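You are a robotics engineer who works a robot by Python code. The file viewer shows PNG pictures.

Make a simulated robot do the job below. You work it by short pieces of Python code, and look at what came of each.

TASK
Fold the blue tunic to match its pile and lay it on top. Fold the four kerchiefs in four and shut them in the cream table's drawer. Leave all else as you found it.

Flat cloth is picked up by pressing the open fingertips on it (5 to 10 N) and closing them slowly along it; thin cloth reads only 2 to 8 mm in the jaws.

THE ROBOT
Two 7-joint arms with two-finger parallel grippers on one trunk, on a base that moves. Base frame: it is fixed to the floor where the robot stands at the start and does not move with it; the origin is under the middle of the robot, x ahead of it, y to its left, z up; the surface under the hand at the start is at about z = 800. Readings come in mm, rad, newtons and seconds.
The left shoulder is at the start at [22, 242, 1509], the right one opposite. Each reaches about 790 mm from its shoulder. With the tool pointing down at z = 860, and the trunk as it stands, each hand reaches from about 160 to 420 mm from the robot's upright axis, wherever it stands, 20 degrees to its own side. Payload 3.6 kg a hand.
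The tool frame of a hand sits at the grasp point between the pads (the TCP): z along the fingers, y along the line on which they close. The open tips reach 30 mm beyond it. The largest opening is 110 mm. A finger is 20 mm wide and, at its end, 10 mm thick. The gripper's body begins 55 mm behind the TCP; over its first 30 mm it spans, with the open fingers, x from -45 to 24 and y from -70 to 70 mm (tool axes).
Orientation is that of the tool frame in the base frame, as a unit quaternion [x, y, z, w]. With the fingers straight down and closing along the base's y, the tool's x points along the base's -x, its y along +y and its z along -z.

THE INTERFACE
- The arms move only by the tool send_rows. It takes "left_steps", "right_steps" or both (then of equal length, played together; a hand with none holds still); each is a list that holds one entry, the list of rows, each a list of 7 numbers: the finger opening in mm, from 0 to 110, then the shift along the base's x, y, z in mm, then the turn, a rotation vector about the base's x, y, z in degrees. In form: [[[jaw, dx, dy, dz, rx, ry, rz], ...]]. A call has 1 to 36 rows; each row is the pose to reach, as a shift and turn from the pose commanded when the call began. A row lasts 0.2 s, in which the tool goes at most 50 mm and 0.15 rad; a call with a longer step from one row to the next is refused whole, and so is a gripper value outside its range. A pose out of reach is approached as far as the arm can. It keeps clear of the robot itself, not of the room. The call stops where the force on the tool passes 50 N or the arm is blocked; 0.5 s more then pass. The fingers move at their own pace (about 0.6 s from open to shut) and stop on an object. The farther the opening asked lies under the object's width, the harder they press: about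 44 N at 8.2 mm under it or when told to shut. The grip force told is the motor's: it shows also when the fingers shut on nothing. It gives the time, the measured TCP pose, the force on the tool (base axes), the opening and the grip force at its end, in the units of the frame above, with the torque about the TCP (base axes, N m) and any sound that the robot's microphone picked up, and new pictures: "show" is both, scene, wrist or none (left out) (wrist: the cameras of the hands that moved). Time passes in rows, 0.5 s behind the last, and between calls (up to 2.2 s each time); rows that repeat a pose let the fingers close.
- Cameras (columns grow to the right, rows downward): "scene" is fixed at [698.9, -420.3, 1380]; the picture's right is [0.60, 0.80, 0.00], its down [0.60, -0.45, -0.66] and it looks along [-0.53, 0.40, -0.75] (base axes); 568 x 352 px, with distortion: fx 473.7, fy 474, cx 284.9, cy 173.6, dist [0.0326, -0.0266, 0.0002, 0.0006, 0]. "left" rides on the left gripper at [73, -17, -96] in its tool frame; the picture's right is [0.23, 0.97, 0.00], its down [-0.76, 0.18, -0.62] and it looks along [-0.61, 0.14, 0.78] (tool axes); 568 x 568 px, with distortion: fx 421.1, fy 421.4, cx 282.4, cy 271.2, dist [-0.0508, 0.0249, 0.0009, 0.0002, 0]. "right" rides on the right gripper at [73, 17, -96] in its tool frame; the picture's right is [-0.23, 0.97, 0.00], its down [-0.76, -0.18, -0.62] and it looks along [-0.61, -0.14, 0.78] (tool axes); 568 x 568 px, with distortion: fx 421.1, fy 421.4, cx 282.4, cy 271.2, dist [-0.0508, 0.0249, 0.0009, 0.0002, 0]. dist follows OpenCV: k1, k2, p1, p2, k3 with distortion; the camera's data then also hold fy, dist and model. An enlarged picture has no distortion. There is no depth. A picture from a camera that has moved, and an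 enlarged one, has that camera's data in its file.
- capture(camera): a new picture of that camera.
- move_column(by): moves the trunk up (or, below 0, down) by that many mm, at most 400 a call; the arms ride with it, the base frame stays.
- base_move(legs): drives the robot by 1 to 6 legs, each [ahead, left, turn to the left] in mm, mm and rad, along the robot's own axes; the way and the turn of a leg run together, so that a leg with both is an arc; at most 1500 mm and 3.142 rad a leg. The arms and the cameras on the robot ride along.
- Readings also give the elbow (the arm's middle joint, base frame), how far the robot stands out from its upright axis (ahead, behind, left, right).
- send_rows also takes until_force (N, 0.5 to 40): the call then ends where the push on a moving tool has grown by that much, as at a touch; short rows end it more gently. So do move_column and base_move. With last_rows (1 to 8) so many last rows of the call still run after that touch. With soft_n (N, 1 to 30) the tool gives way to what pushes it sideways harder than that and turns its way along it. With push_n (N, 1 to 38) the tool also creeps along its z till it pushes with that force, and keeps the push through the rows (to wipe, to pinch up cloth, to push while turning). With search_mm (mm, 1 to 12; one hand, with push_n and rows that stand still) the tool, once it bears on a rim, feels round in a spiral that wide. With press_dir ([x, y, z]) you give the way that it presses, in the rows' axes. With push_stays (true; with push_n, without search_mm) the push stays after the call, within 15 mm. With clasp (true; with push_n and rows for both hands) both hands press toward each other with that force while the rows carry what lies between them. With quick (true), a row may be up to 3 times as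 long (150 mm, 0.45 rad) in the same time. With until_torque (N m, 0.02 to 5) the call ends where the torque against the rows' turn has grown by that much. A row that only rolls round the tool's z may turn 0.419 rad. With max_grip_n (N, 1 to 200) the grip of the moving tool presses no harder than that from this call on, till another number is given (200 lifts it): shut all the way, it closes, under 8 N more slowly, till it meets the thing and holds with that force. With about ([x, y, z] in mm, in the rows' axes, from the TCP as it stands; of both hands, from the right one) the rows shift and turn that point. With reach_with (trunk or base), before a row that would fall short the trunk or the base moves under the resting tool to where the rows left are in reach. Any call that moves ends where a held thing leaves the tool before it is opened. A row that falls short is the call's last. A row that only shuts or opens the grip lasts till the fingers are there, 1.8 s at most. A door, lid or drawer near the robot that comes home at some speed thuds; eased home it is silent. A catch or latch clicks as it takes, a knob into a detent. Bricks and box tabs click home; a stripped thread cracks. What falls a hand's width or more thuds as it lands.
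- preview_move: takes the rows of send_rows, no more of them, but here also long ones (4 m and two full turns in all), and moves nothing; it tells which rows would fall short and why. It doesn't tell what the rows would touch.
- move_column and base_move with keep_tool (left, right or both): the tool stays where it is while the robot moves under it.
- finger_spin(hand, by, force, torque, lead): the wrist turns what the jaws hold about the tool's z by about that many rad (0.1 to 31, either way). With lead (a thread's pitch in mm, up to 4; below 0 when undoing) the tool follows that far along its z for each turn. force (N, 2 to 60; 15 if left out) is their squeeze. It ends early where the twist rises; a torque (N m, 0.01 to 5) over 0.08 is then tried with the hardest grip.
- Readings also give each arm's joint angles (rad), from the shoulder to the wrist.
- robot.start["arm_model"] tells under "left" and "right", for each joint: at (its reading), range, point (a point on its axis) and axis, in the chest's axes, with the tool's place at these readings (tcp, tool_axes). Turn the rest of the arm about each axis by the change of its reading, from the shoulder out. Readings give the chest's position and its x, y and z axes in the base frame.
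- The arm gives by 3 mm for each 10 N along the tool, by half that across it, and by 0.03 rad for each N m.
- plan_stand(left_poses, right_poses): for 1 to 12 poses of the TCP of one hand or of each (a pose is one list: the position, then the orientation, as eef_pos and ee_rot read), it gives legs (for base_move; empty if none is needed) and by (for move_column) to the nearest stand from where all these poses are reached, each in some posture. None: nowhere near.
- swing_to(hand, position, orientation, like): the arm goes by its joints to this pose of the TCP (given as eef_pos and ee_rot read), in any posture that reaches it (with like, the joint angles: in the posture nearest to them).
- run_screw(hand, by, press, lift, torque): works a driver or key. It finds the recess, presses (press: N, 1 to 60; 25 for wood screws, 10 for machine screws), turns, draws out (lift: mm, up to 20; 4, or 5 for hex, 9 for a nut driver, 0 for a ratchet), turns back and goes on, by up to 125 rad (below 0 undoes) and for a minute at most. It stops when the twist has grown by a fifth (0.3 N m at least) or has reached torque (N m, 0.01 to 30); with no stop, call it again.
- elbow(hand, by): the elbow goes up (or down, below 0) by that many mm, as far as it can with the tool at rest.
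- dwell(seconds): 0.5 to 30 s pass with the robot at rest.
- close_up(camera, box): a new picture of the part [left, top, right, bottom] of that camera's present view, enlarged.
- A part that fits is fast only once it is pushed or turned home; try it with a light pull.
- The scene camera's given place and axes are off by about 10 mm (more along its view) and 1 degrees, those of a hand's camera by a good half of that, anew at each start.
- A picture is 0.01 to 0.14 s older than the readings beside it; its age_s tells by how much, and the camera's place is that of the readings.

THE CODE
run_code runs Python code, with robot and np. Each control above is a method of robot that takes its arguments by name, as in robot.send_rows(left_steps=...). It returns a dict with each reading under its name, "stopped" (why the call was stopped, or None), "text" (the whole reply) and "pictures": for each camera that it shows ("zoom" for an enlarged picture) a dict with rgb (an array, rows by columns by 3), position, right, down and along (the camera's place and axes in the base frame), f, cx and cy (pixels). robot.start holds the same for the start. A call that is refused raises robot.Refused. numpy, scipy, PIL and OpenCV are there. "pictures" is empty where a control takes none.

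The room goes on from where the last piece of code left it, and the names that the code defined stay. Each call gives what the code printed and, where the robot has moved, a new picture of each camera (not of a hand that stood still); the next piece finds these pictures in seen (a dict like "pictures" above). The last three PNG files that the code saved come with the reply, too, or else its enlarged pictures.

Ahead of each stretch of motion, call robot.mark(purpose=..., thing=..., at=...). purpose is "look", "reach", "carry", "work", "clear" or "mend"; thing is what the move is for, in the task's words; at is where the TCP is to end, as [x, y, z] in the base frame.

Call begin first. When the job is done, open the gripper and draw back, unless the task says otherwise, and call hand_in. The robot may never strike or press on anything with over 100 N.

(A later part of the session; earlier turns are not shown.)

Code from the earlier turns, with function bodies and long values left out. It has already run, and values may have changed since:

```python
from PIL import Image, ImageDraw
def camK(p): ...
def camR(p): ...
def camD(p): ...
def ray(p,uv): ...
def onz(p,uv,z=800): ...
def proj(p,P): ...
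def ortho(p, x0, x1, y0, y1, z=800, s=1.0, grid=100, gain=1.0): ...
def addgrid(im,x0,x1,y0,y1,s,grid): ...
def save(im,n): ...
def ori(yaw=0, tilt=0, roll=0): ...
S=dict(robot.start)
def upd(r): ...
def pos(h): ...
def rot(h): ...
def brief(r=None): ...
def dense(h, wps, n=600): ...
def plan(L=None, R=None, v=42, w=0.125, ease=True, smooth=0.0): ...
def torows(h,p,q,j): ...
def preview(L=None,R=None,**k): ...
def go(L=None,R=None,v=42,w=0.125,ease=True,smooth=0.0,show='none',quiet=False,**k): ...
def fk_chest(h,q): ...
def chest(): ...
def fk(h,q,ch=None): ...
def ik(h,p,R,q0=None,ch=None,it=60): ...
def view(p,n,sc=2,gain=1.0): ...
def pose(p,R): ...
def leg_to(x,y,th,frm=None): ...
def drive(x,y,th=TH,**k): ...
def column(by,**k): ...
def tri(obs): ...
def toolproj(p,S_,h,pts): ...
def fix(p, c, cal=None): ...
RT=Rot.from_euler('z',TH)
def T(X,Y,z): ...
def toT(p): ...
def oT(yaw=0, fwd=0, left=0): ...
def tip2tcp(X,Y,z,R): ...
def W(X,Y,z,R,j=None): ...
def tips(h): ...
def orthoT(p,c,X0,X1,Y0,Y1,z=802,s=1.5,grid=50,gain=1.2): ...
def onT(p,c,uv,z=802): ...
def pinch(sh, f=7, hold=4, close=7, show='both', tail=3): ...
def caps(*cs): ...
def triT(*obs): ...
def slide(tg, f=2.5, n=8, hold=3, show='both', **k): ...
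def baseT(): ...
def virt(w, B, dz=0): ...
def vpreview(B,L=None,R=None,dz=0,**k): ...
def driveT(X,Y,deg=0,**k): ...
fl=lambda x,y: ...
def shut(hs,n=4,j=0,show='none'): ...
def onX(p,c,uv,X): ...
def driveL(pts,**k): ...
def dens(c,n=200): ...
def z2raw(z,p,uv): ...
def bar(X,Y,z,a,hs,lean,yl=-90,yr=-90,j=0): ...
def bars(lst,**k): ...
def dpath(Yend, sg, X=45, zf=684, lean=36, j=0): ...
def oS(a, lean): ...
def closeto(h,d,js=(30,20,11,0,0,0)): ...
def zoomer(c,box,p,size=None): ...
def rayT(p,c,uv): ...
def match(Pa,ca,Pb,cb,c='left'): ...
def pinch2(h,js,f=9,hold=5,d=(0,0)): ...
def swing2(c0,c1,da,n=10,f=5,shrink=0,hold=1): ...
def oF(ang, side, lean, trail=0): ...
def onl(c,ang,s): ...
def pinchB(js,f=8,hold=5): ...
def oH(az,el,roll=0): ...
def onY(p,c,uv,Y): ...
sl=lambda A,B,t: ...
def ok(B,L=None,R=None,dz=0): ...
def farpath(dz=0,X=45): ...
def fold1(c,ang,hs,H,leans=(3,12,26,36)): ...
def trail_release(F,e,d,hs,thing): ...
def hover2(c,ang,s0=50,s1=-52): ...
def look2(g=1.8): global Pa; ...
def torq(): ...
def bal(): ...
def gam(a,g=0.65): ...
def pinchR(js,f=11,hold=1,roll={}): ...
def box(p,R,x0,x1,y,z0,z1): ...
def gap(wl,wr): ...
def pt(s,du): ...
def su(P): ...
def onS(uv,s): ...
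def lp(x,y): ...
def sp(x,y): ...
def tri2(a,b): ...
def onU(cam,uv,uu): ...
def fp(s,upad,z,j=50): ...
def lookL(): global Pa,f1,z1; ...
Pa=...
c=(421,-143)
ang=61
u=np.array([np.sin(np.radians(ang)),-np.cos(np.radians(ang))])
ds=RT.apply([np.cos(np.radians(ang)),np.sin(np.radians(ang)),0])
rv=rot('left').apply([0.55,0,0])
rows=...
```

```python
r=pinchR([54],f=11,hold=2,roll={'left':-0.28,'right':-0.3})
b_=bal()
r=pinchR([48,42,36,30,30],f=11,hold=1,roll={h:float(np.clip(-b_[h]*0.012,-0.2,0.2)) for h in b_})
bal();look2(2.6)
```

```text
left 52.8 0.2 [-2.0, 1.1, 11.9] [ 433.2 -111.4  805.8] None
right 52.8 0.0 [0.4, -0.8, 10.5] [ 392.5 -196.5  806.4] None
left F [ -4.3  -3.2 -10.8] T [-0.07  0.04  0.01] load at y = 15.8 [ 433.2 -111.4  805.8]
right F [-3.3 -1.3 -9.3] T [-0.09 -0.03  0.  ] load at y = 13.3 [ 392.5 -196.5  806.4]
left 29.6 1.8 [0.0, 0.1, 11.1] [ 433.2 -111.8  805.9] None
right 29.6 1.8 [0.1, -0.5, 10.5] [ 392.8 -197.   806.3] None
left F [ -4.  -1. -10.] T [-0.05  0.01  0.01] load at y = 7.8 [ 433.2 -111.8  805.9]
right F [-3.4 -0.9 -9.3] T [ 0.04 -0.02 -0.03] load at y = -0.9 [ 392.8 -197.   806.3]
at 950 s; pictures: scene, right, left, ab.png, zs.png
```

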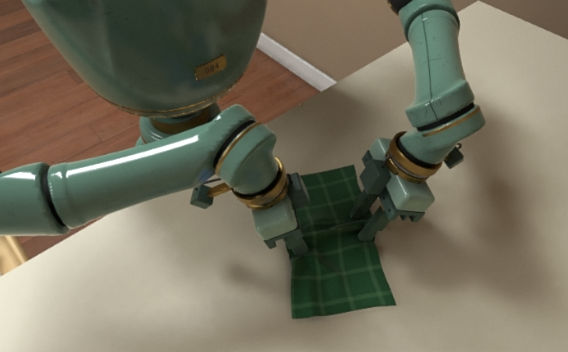

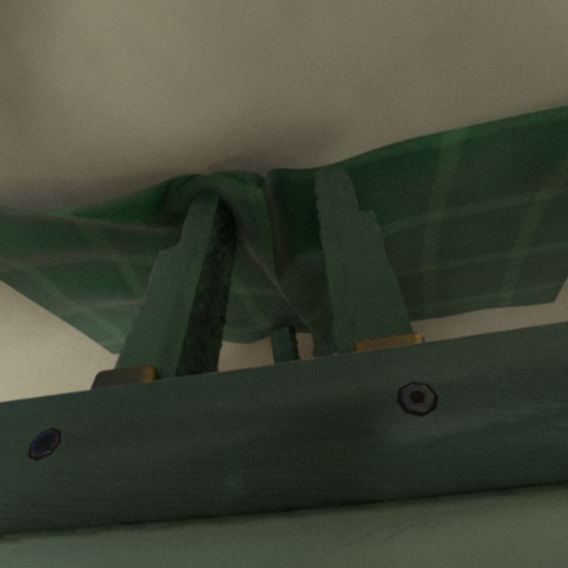

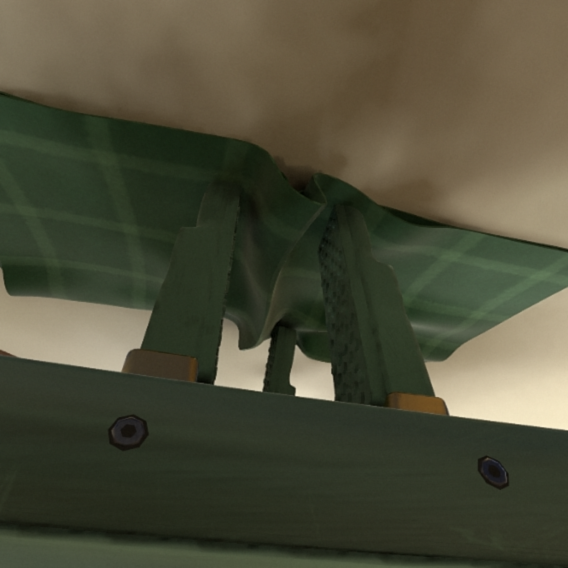

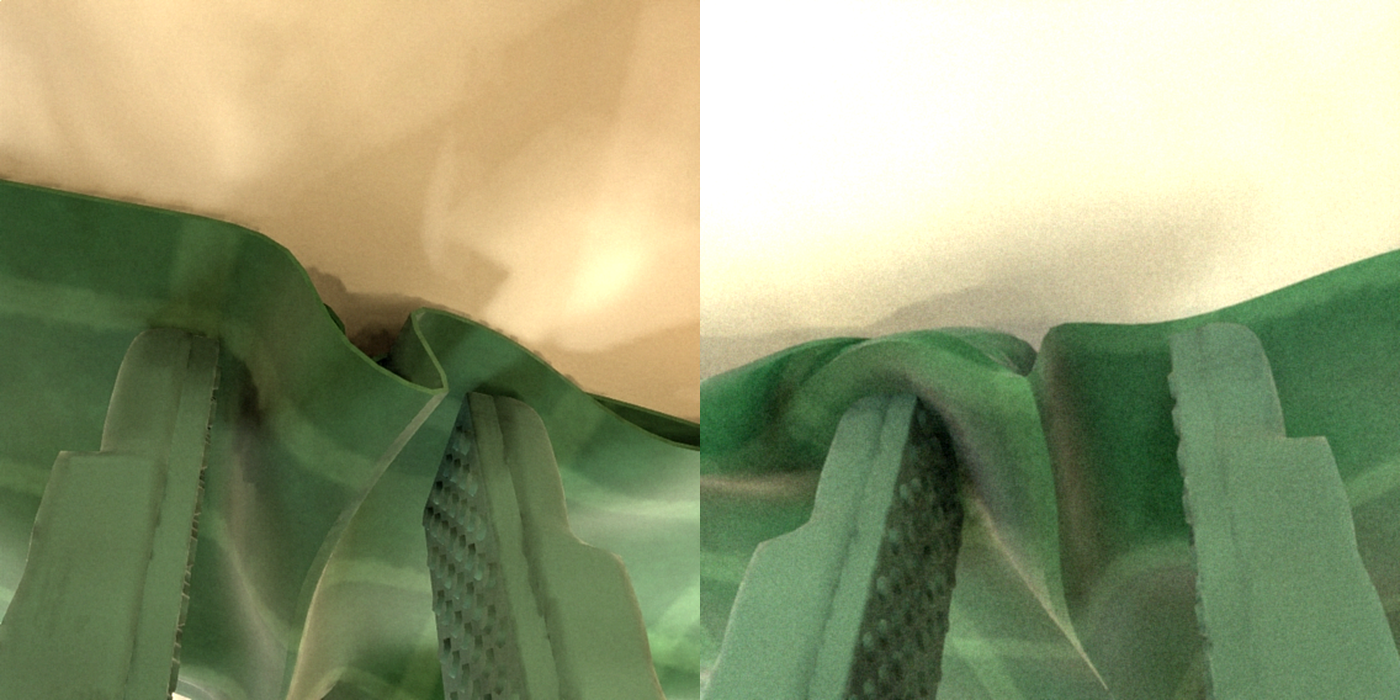

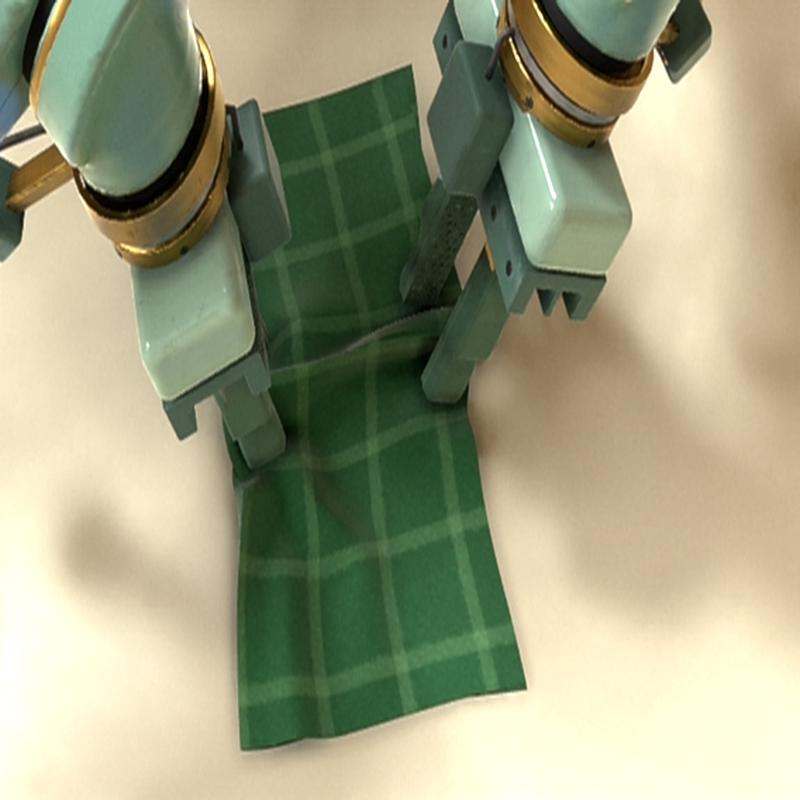

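```python
r=pinchR([24,18,12,6,0,0,0],f=11,hold=1)
bal();look2(2.6)
```

```text
left 2.9 15.1 [0.2, 0.0, 11.2] [ 433.3 -111.7  805.8] None
right 6.1 4.3 [0.6, -1.3, 10.6] [ 393.  -197.   806.3] None
left F [ -4.1  -0.8 -10.1] T [-0.05  0.    0.01] load at y = 7.6 [ 433.3 -111.7  805.8]
right F [-3.  -1.7 -9.5] T [ 0.09 -0.05 -0.03] load at y = -4.3 [ 393.  -197.   806.3]
at 957 s; pictures: scene, right, left, ab.png, zs.png
```

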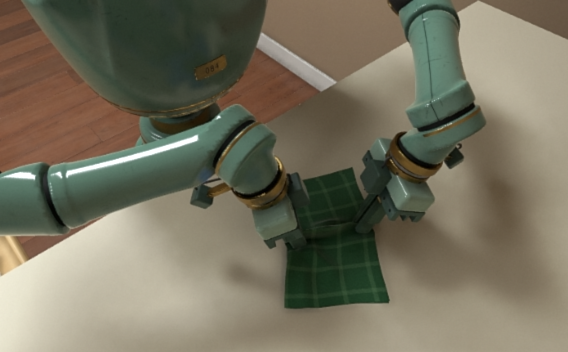

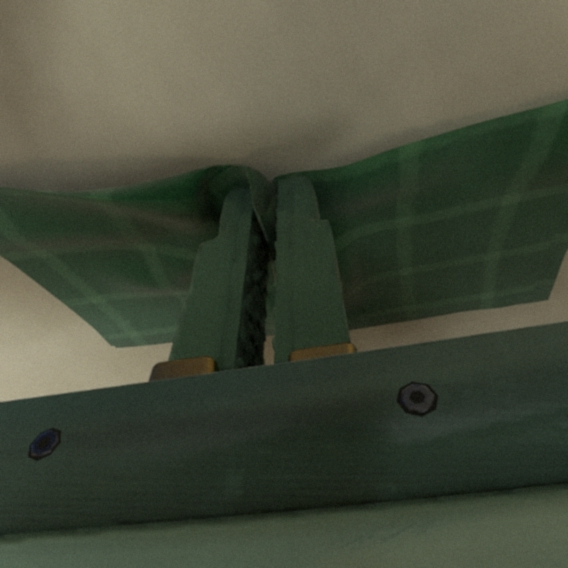

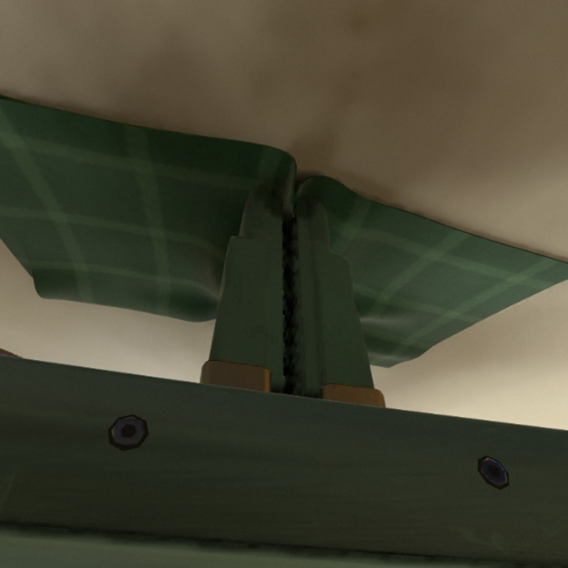

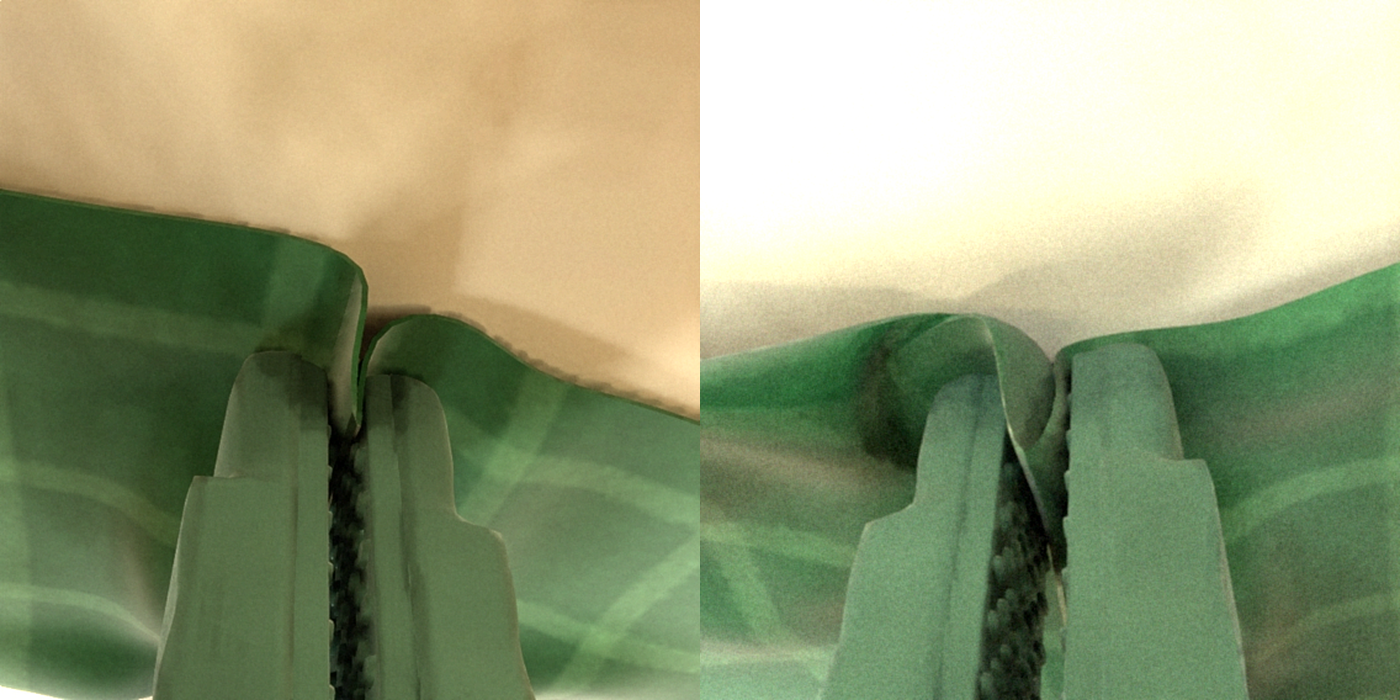

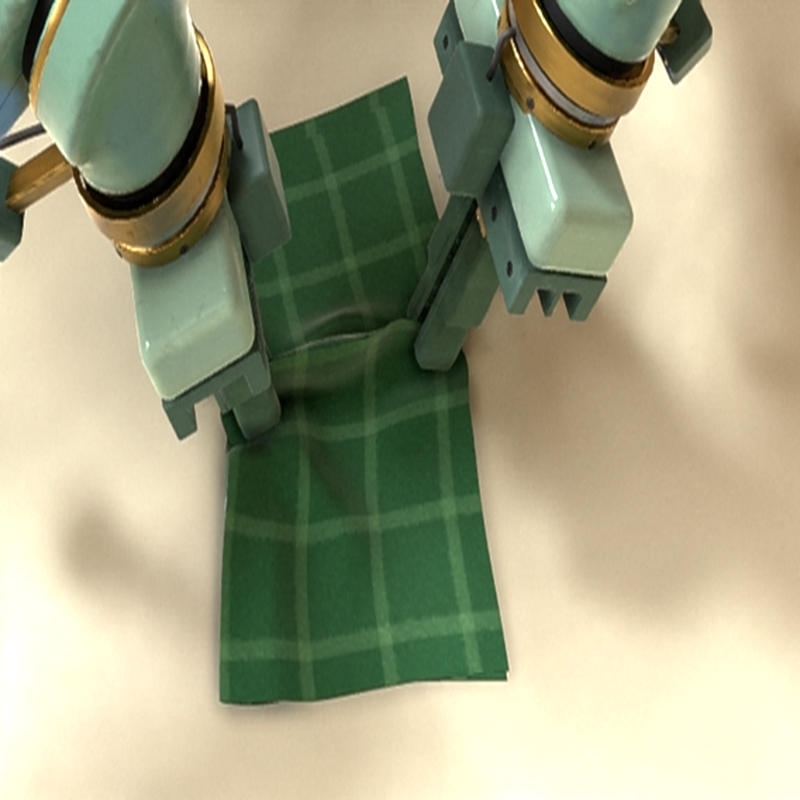

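```python
sl,sr=su(tips('left')),su(tips('right'));print(sl,sr)
r=go(L=[W(*pt(sl[0],sl[1]),812,oF(ang,1,21),0),W(*pt(sl[0]+1,sl[1]),835,oF(ang,1,21),0),W(*pt(sl[0]+3,sl[1]),885,oF(ang,1,21),0)],R=[W(*pt(sr[0],sr[1]),813,oF(ang,-1,20),0),W(*pt(sr[0],sr[1]),836,oF(ang,-1,20),0),W(*pt(sr[0],sr[1]),886,oF(ang,-1,20),0)],v=12,quiet=True)
torq();print(S['left_grasp_force'],S['right_grasp_force']);look2(2.6)
Image.fromarray(np.hstack([np.clip(Pa['left']['rgb']*2.,0,255).astype(np.uint8),np.clip(Pa['right']['rgb']*2.,0,255).astype(np.uint8)])).save('hands.png')
```

```text
[ 33.3  -4.4 805.8] [-60.8   1.7 806.3]
left F [-0.6 -2.1  0.2] Ttool [ 0.08 -0.06  0.  ] [ 434.9 -109.1  880.3] 2.9
right F [0.3 1.6 0.3] Ttool [ 0.08 -0.07  0.  ] [ 392.5 -196.9  881.4] 2.6
14.5 43.9
at 959 s; pictures: scene, right, left, ab.png, zs.png, hands.png
```

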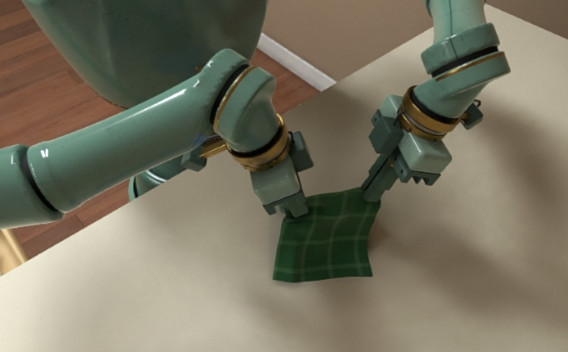

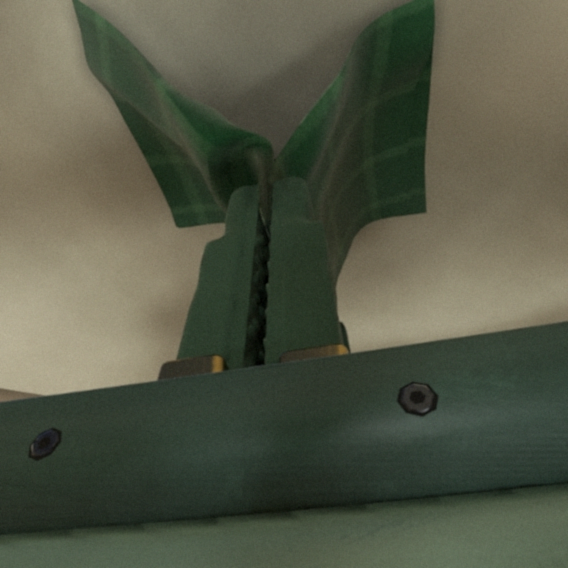

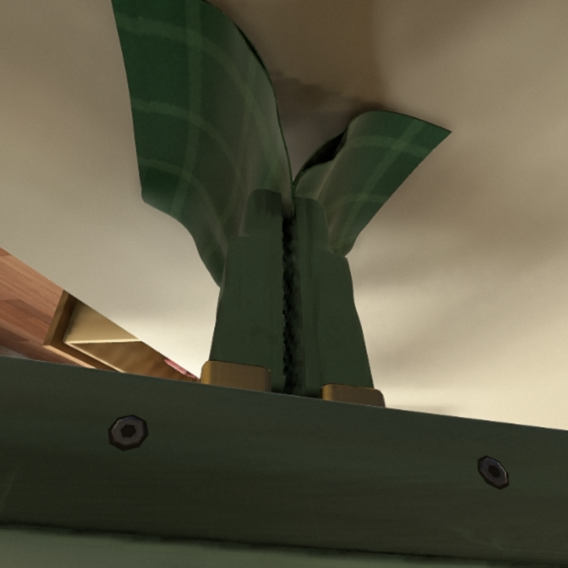

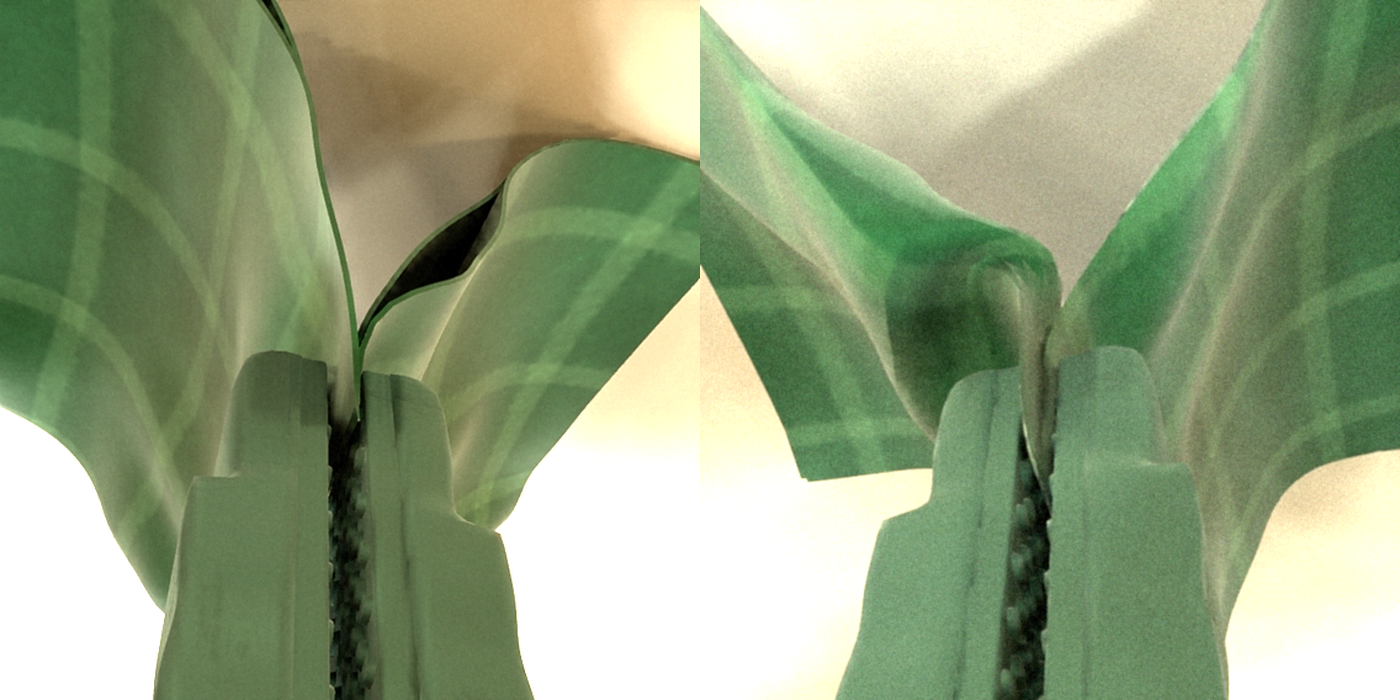

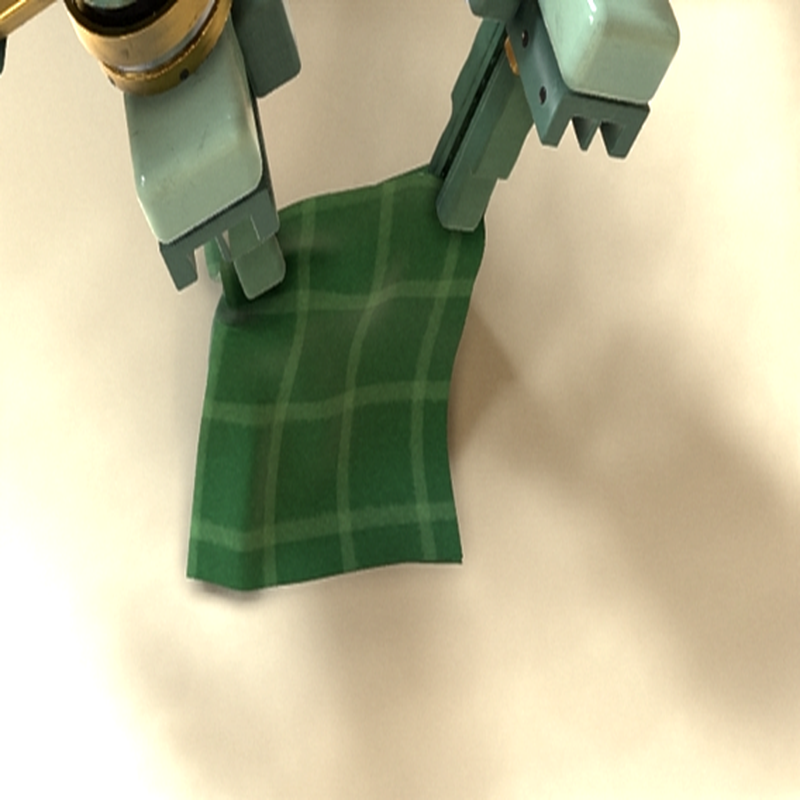

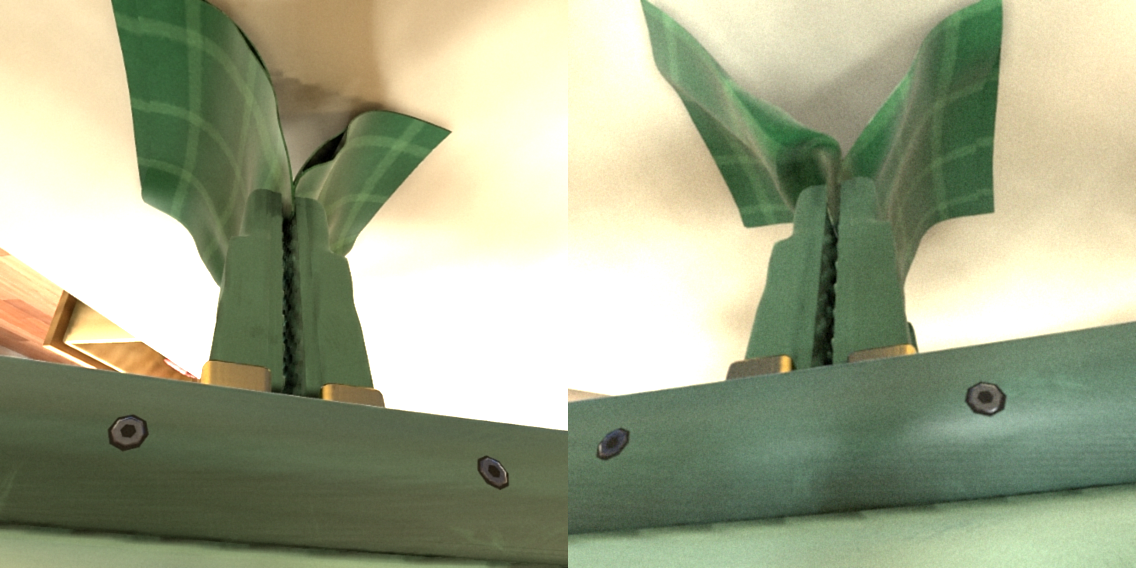

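```python
for nm,cam,uv in[('near open','right',(426,211)),('far open','right',(177,226)),('near fold','right',(435,1)),('far fold','right',(72,-2)),('far open','left',(451,131)),('near fold','left',(142,200)),('near end edge','left',(112,0)),('far open','scene',(372,276)),('far fold','scene',(273,280))]:
    print(nm,cam,su(onT(Pa[cam],cam,uv,802)))
print(su(tips('left')),su(tips('right')))
```

```text
near open right [ 60.6 -80.2 802. ]
far open right [ 26.   77.8 802. ]
near fold right [-73.7 -73.4 802. ]
far fold right [-108.5   61.1  802. ]
far open left [ 31.1  74.3 802. ]
near fold left [-68.4 -77.4 802. ]
near end edge left [ 53. -81. 802.]
far open scene [ 26.6  77.7 802. ]
far fold scene [-109.3   55.5  802. ]
[ 36.4  -4.3 880.3] [-61.    1.2 881.4]
at 959 s; pictures: none, as the robot has not moved
```

```python
robot.mark(purpose='mend',thing='green kerchief',at=[float(x) for x in T(*pt(-54,-9),835)])
r=go(L=[W(*pt(35.5,-4.3),809,oF(ang,1,21),0)],R=[W(*pt(-61,1.2),812,oF(ang,-1,20),0)],v=14,quiet=True)
r=go(R=[W(*pt(-61,0),814,oF(ang,-1,20),24),W(*pt(-54,-8),815,oF(ang,-1,20),44)],v=5,quiet=True)
torq();look2(2.6)
b=orthoT(Pa['right'],'right',330,490,-260,-100,z=803,s=5,grid=20,gain=2.6)
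Image.fromarray(b).save('o.png')
```

```text
left F [-0.5 -0.8  4.4] Ttool [ 0.13 -0.03  0.  ] [ 434.6 -108.6  810.1] 2.9
right F [-0.1 -0.5  0.7] Ttool [ 0.02 -0.03 -0.01] [ 387.5 -186.4  814.8] 43.8
at 962 s; pictures: scene, right, left, ab.png, zs.png, o.png
```

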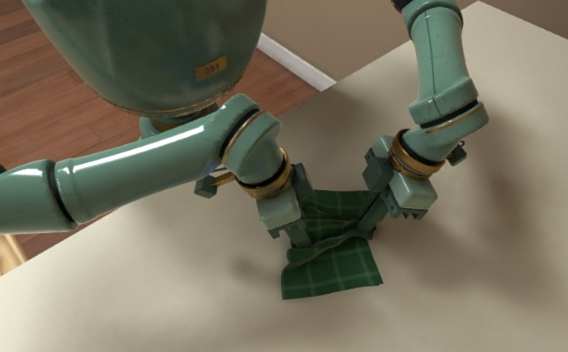

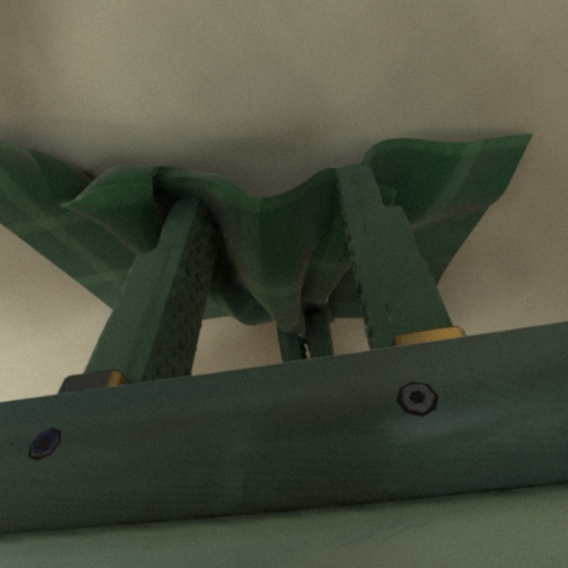

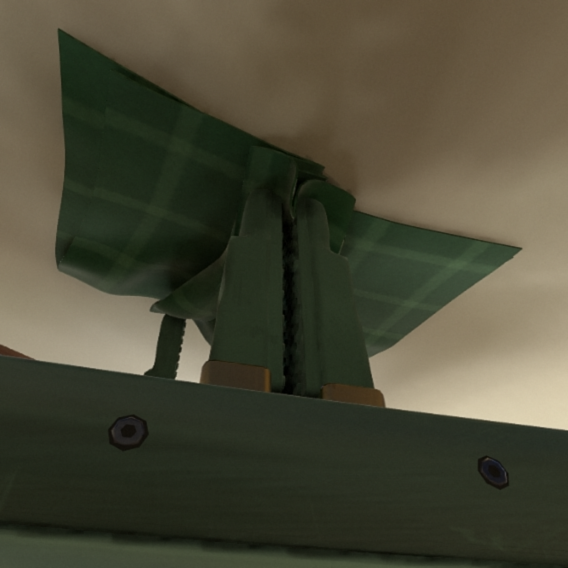

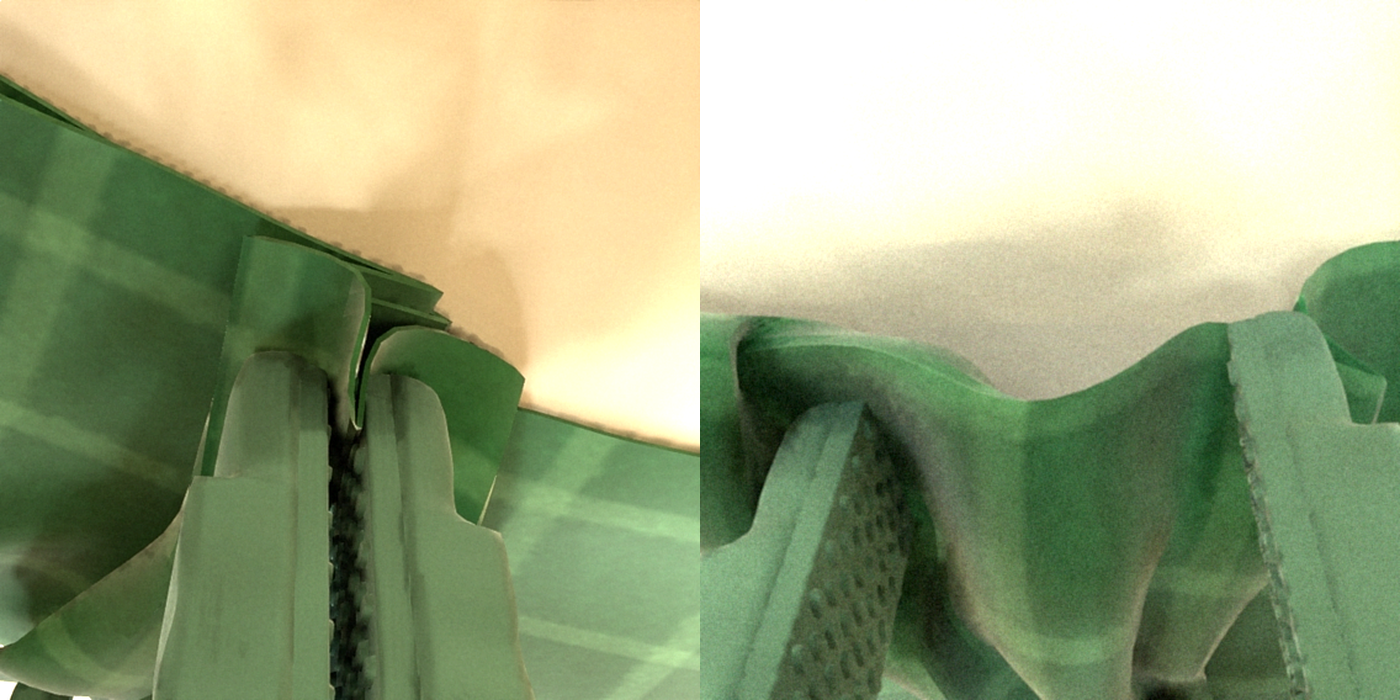

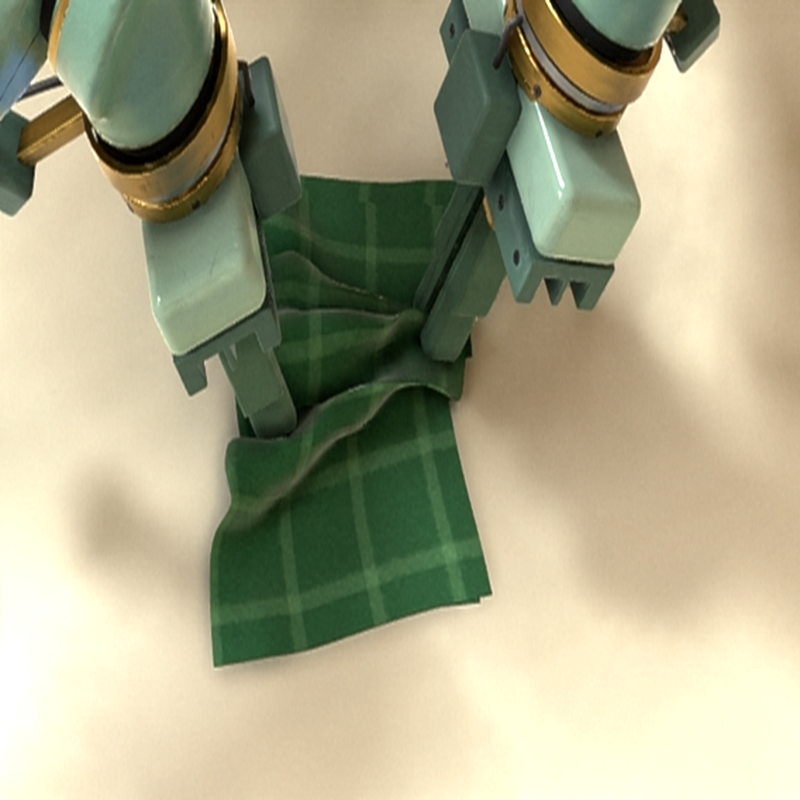

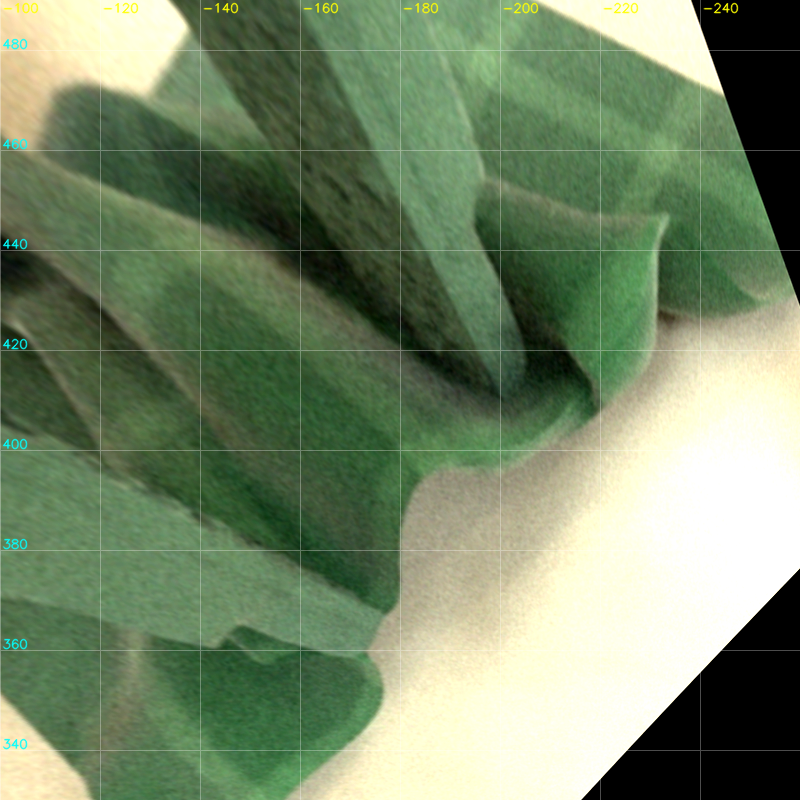

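```python
d_=6*np.array([np.cos(np.radians(ang)),np.sin(np.radians(ang))])+1.5*u
r=go(R=[W(*pt(-48,-6.5),814,oF(ang,-1,20),40)],v=5,quiet=True)
closeto('right',[0,0,-1.5],js=(33,26,19,12,6,0,0,0))
look2(2.6)
```

```text
2.6 43.9 [-0.7, -0.9, 1.2] [ 391.9 -182.2  812. ]
at 966 s; pictures: scene, right, ab.png, zs.png
```

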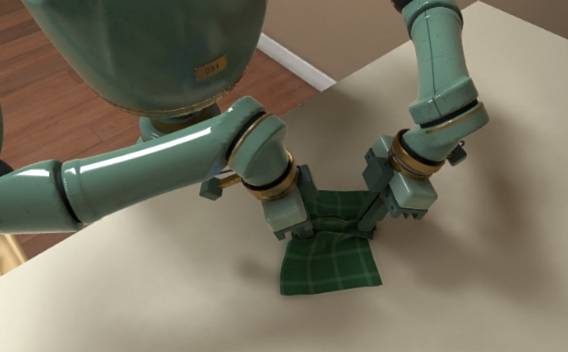

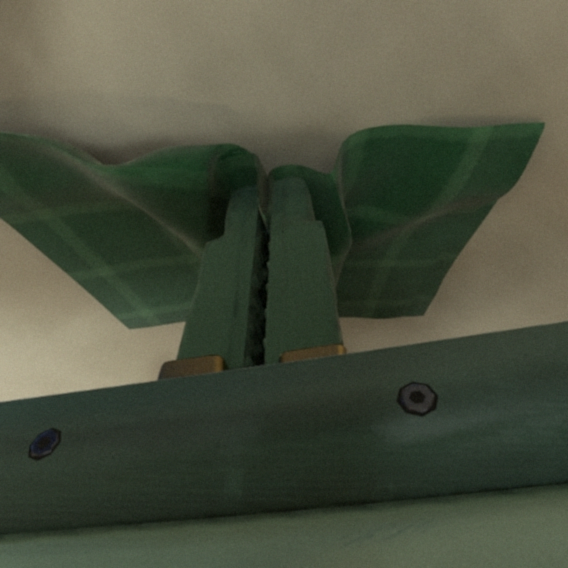

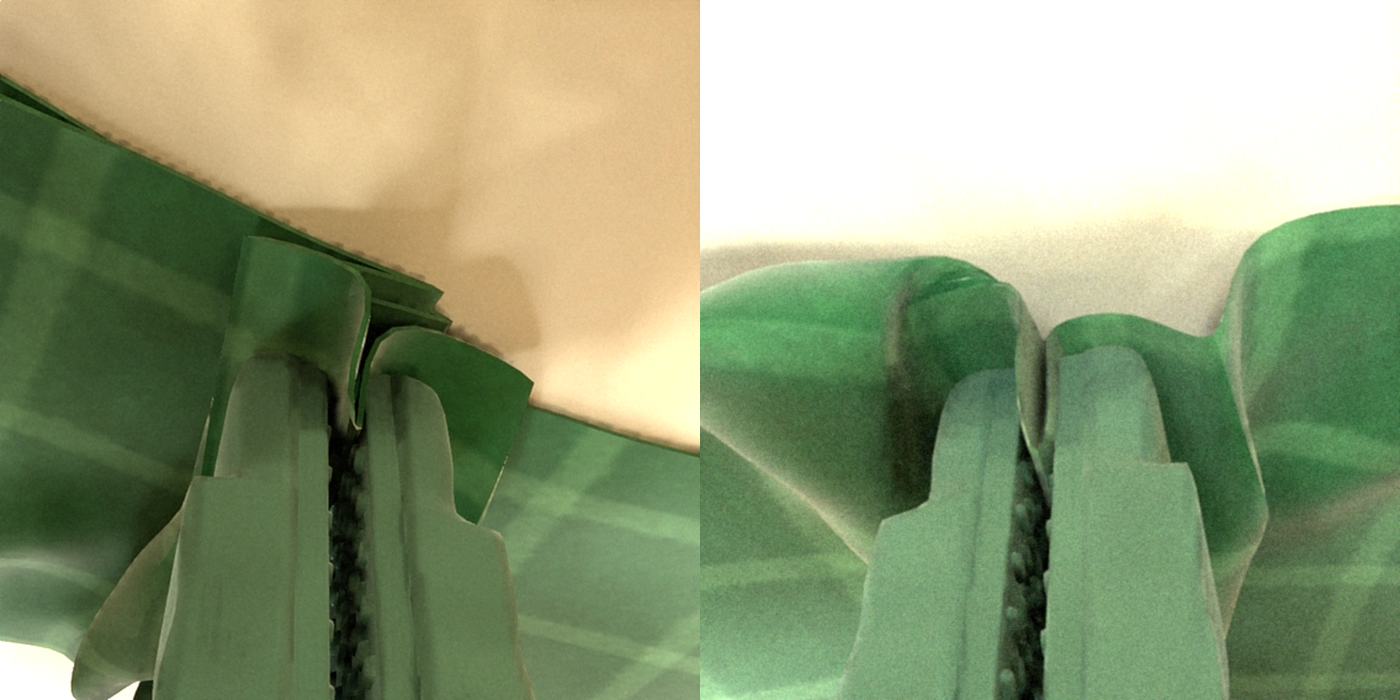

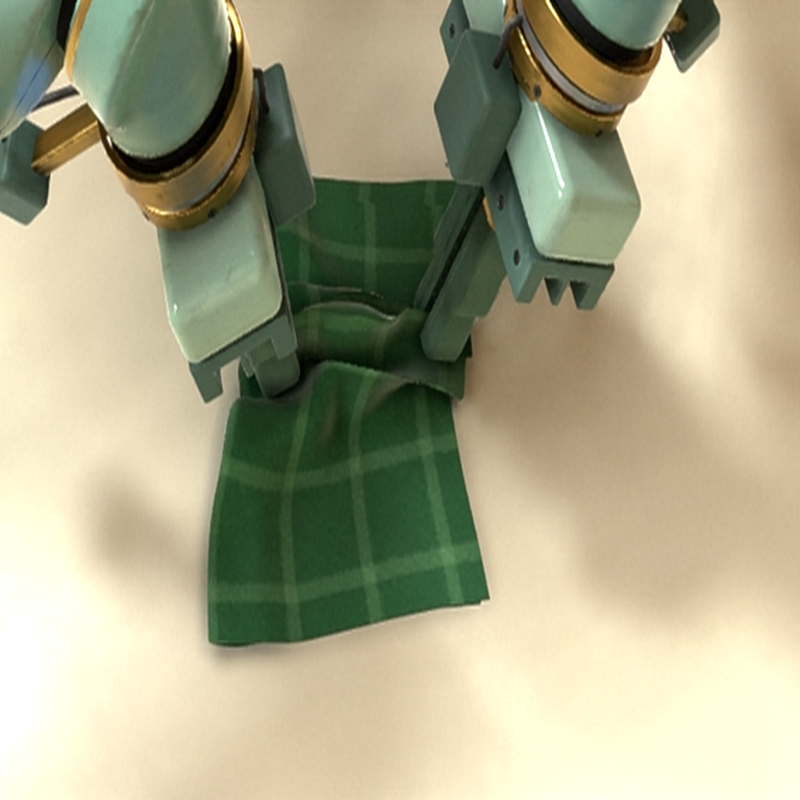

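```python
robot.mark(purpose='work',thing='green kerchief',at=[float(x) for x in T(*pt(-52,-6),918)])
r=go(L=[W(*pt(36,-4.3),835,oF(ang,1,21),0),W(*pt(37,-4.3),890,oF(ang,1,21),0)],R=[W(*pt(-50,-6),837,oF(ang,-1,20),0),W(*pt(-51,-5.5),891,oF(ang,-1,20),0)],v=13,quiet=True)
torq();look2(2.6)
Image.fromarray(np.hstack([np.clip(Pa['left']['rgb']*2.,0,255).astype(np.uint8),np.clip(Pa['right']['rgb']*2.,0,255).astype(np.uint8)])).save('hands.png')
```

```text
left F [ 0.3 -0.5 -0.1] Ttool [ 0.09  0.01 -0.  ] [ 435.3 -108.9  888.7] 2.9
right F [-1.   0.1  0.5] Ttool [ 0.13 -0.03 -0.  ] [ 392.5 -185.4  891.3] 2.6
at 968 s; pictures: scene, right, left, ab.png, zs.png, hands.png
```

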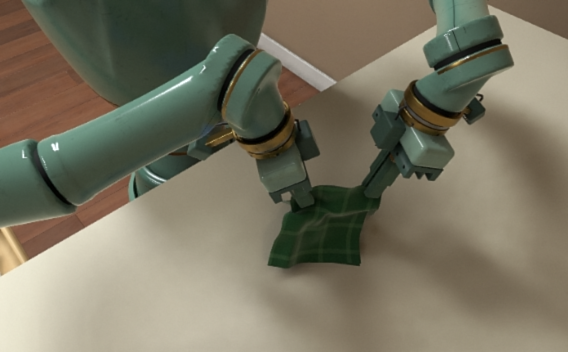

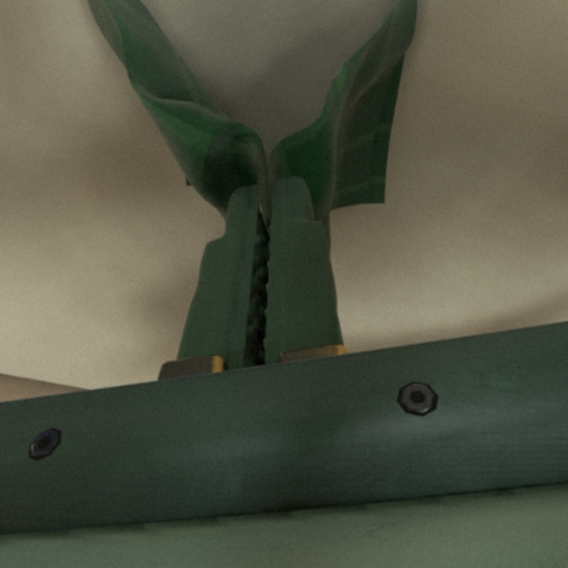

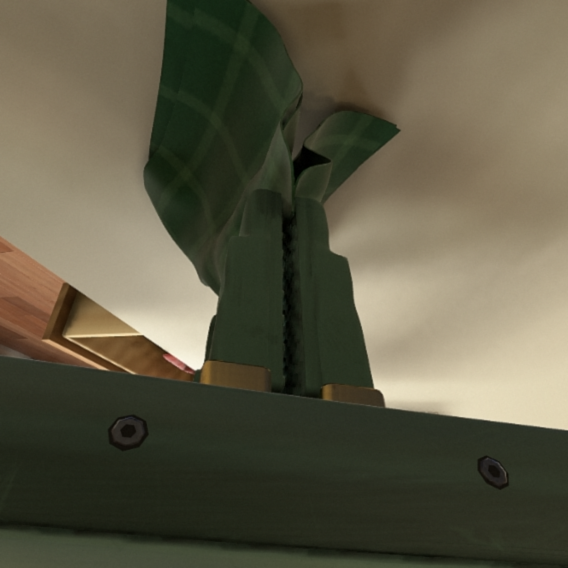

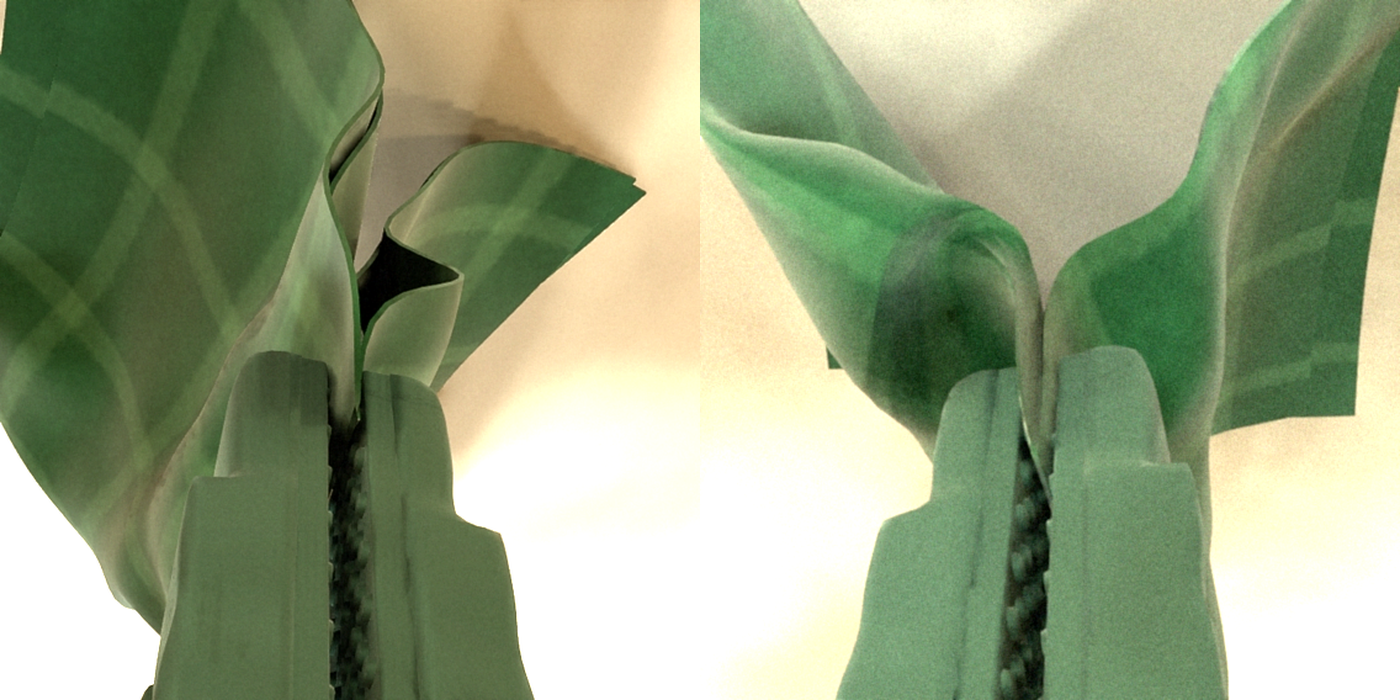

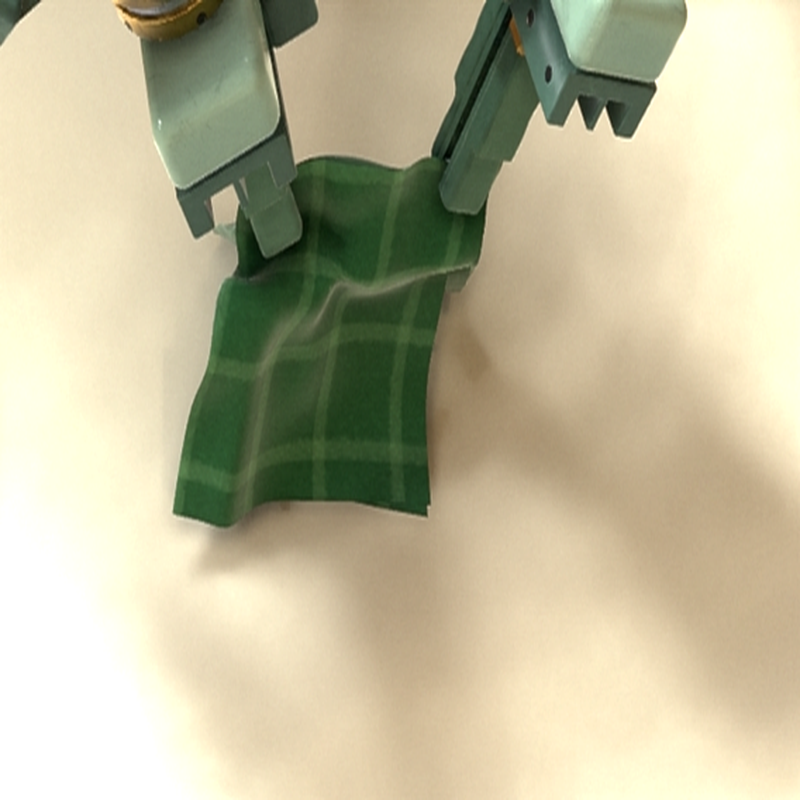

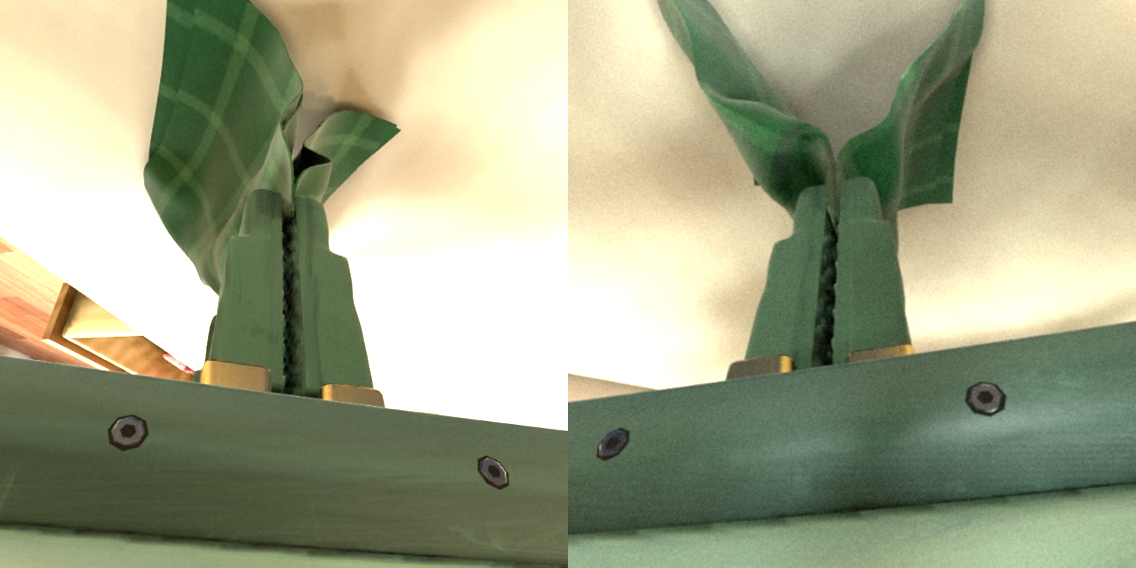

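```python
for nm,cam,uv in[('near open','right',(385,203)),('far open','right',(186,185)),('near fold','right',(417,0)),('far fold','right',(90,0)),('far open','left',(400,129)),('near fold','left',(146,170)),('near end edge','left',(166,0)),('far open','scene',(360,265)),('far fold','scene',(268,265))]:
    print(nm,cam,su(onT(Pa[cam],cam,uv,802)))
print(su(tips('left')),su(tips('right')))
zs,fs=zoomer('scene',[255,170,395,275],Pa['scene'],None);h_,w_=zs['rgb'].shape[:2]
Image.fromarray(np.clip(zs['rgb']*2.8,0,255).astype(np.uint8)).resize((3*w_,3*h_),Image.LANCZOS).save('zs.png')
```

```text
near open right [ 67.3 -58.8 802. ]
far open right [ 14.   59.3 802. ]
near fold right [-60.1 -73.4 802. ]
far fold right [-92.9  54.6 802. ]
far open left [ 20.2  54.6 802. ]
near fold left [-49.5 -75.1 802. ]
near end edge left [ 53.6 -62.2 802. ]
far open scene [ 15.7  57.6 802. ]
far fold scene [-111.9   30.7  802. ]
[ 36.8  -4.  888.7] [-50.9  -4.4 891.3]
at 968 s; pictures: zs.png
```

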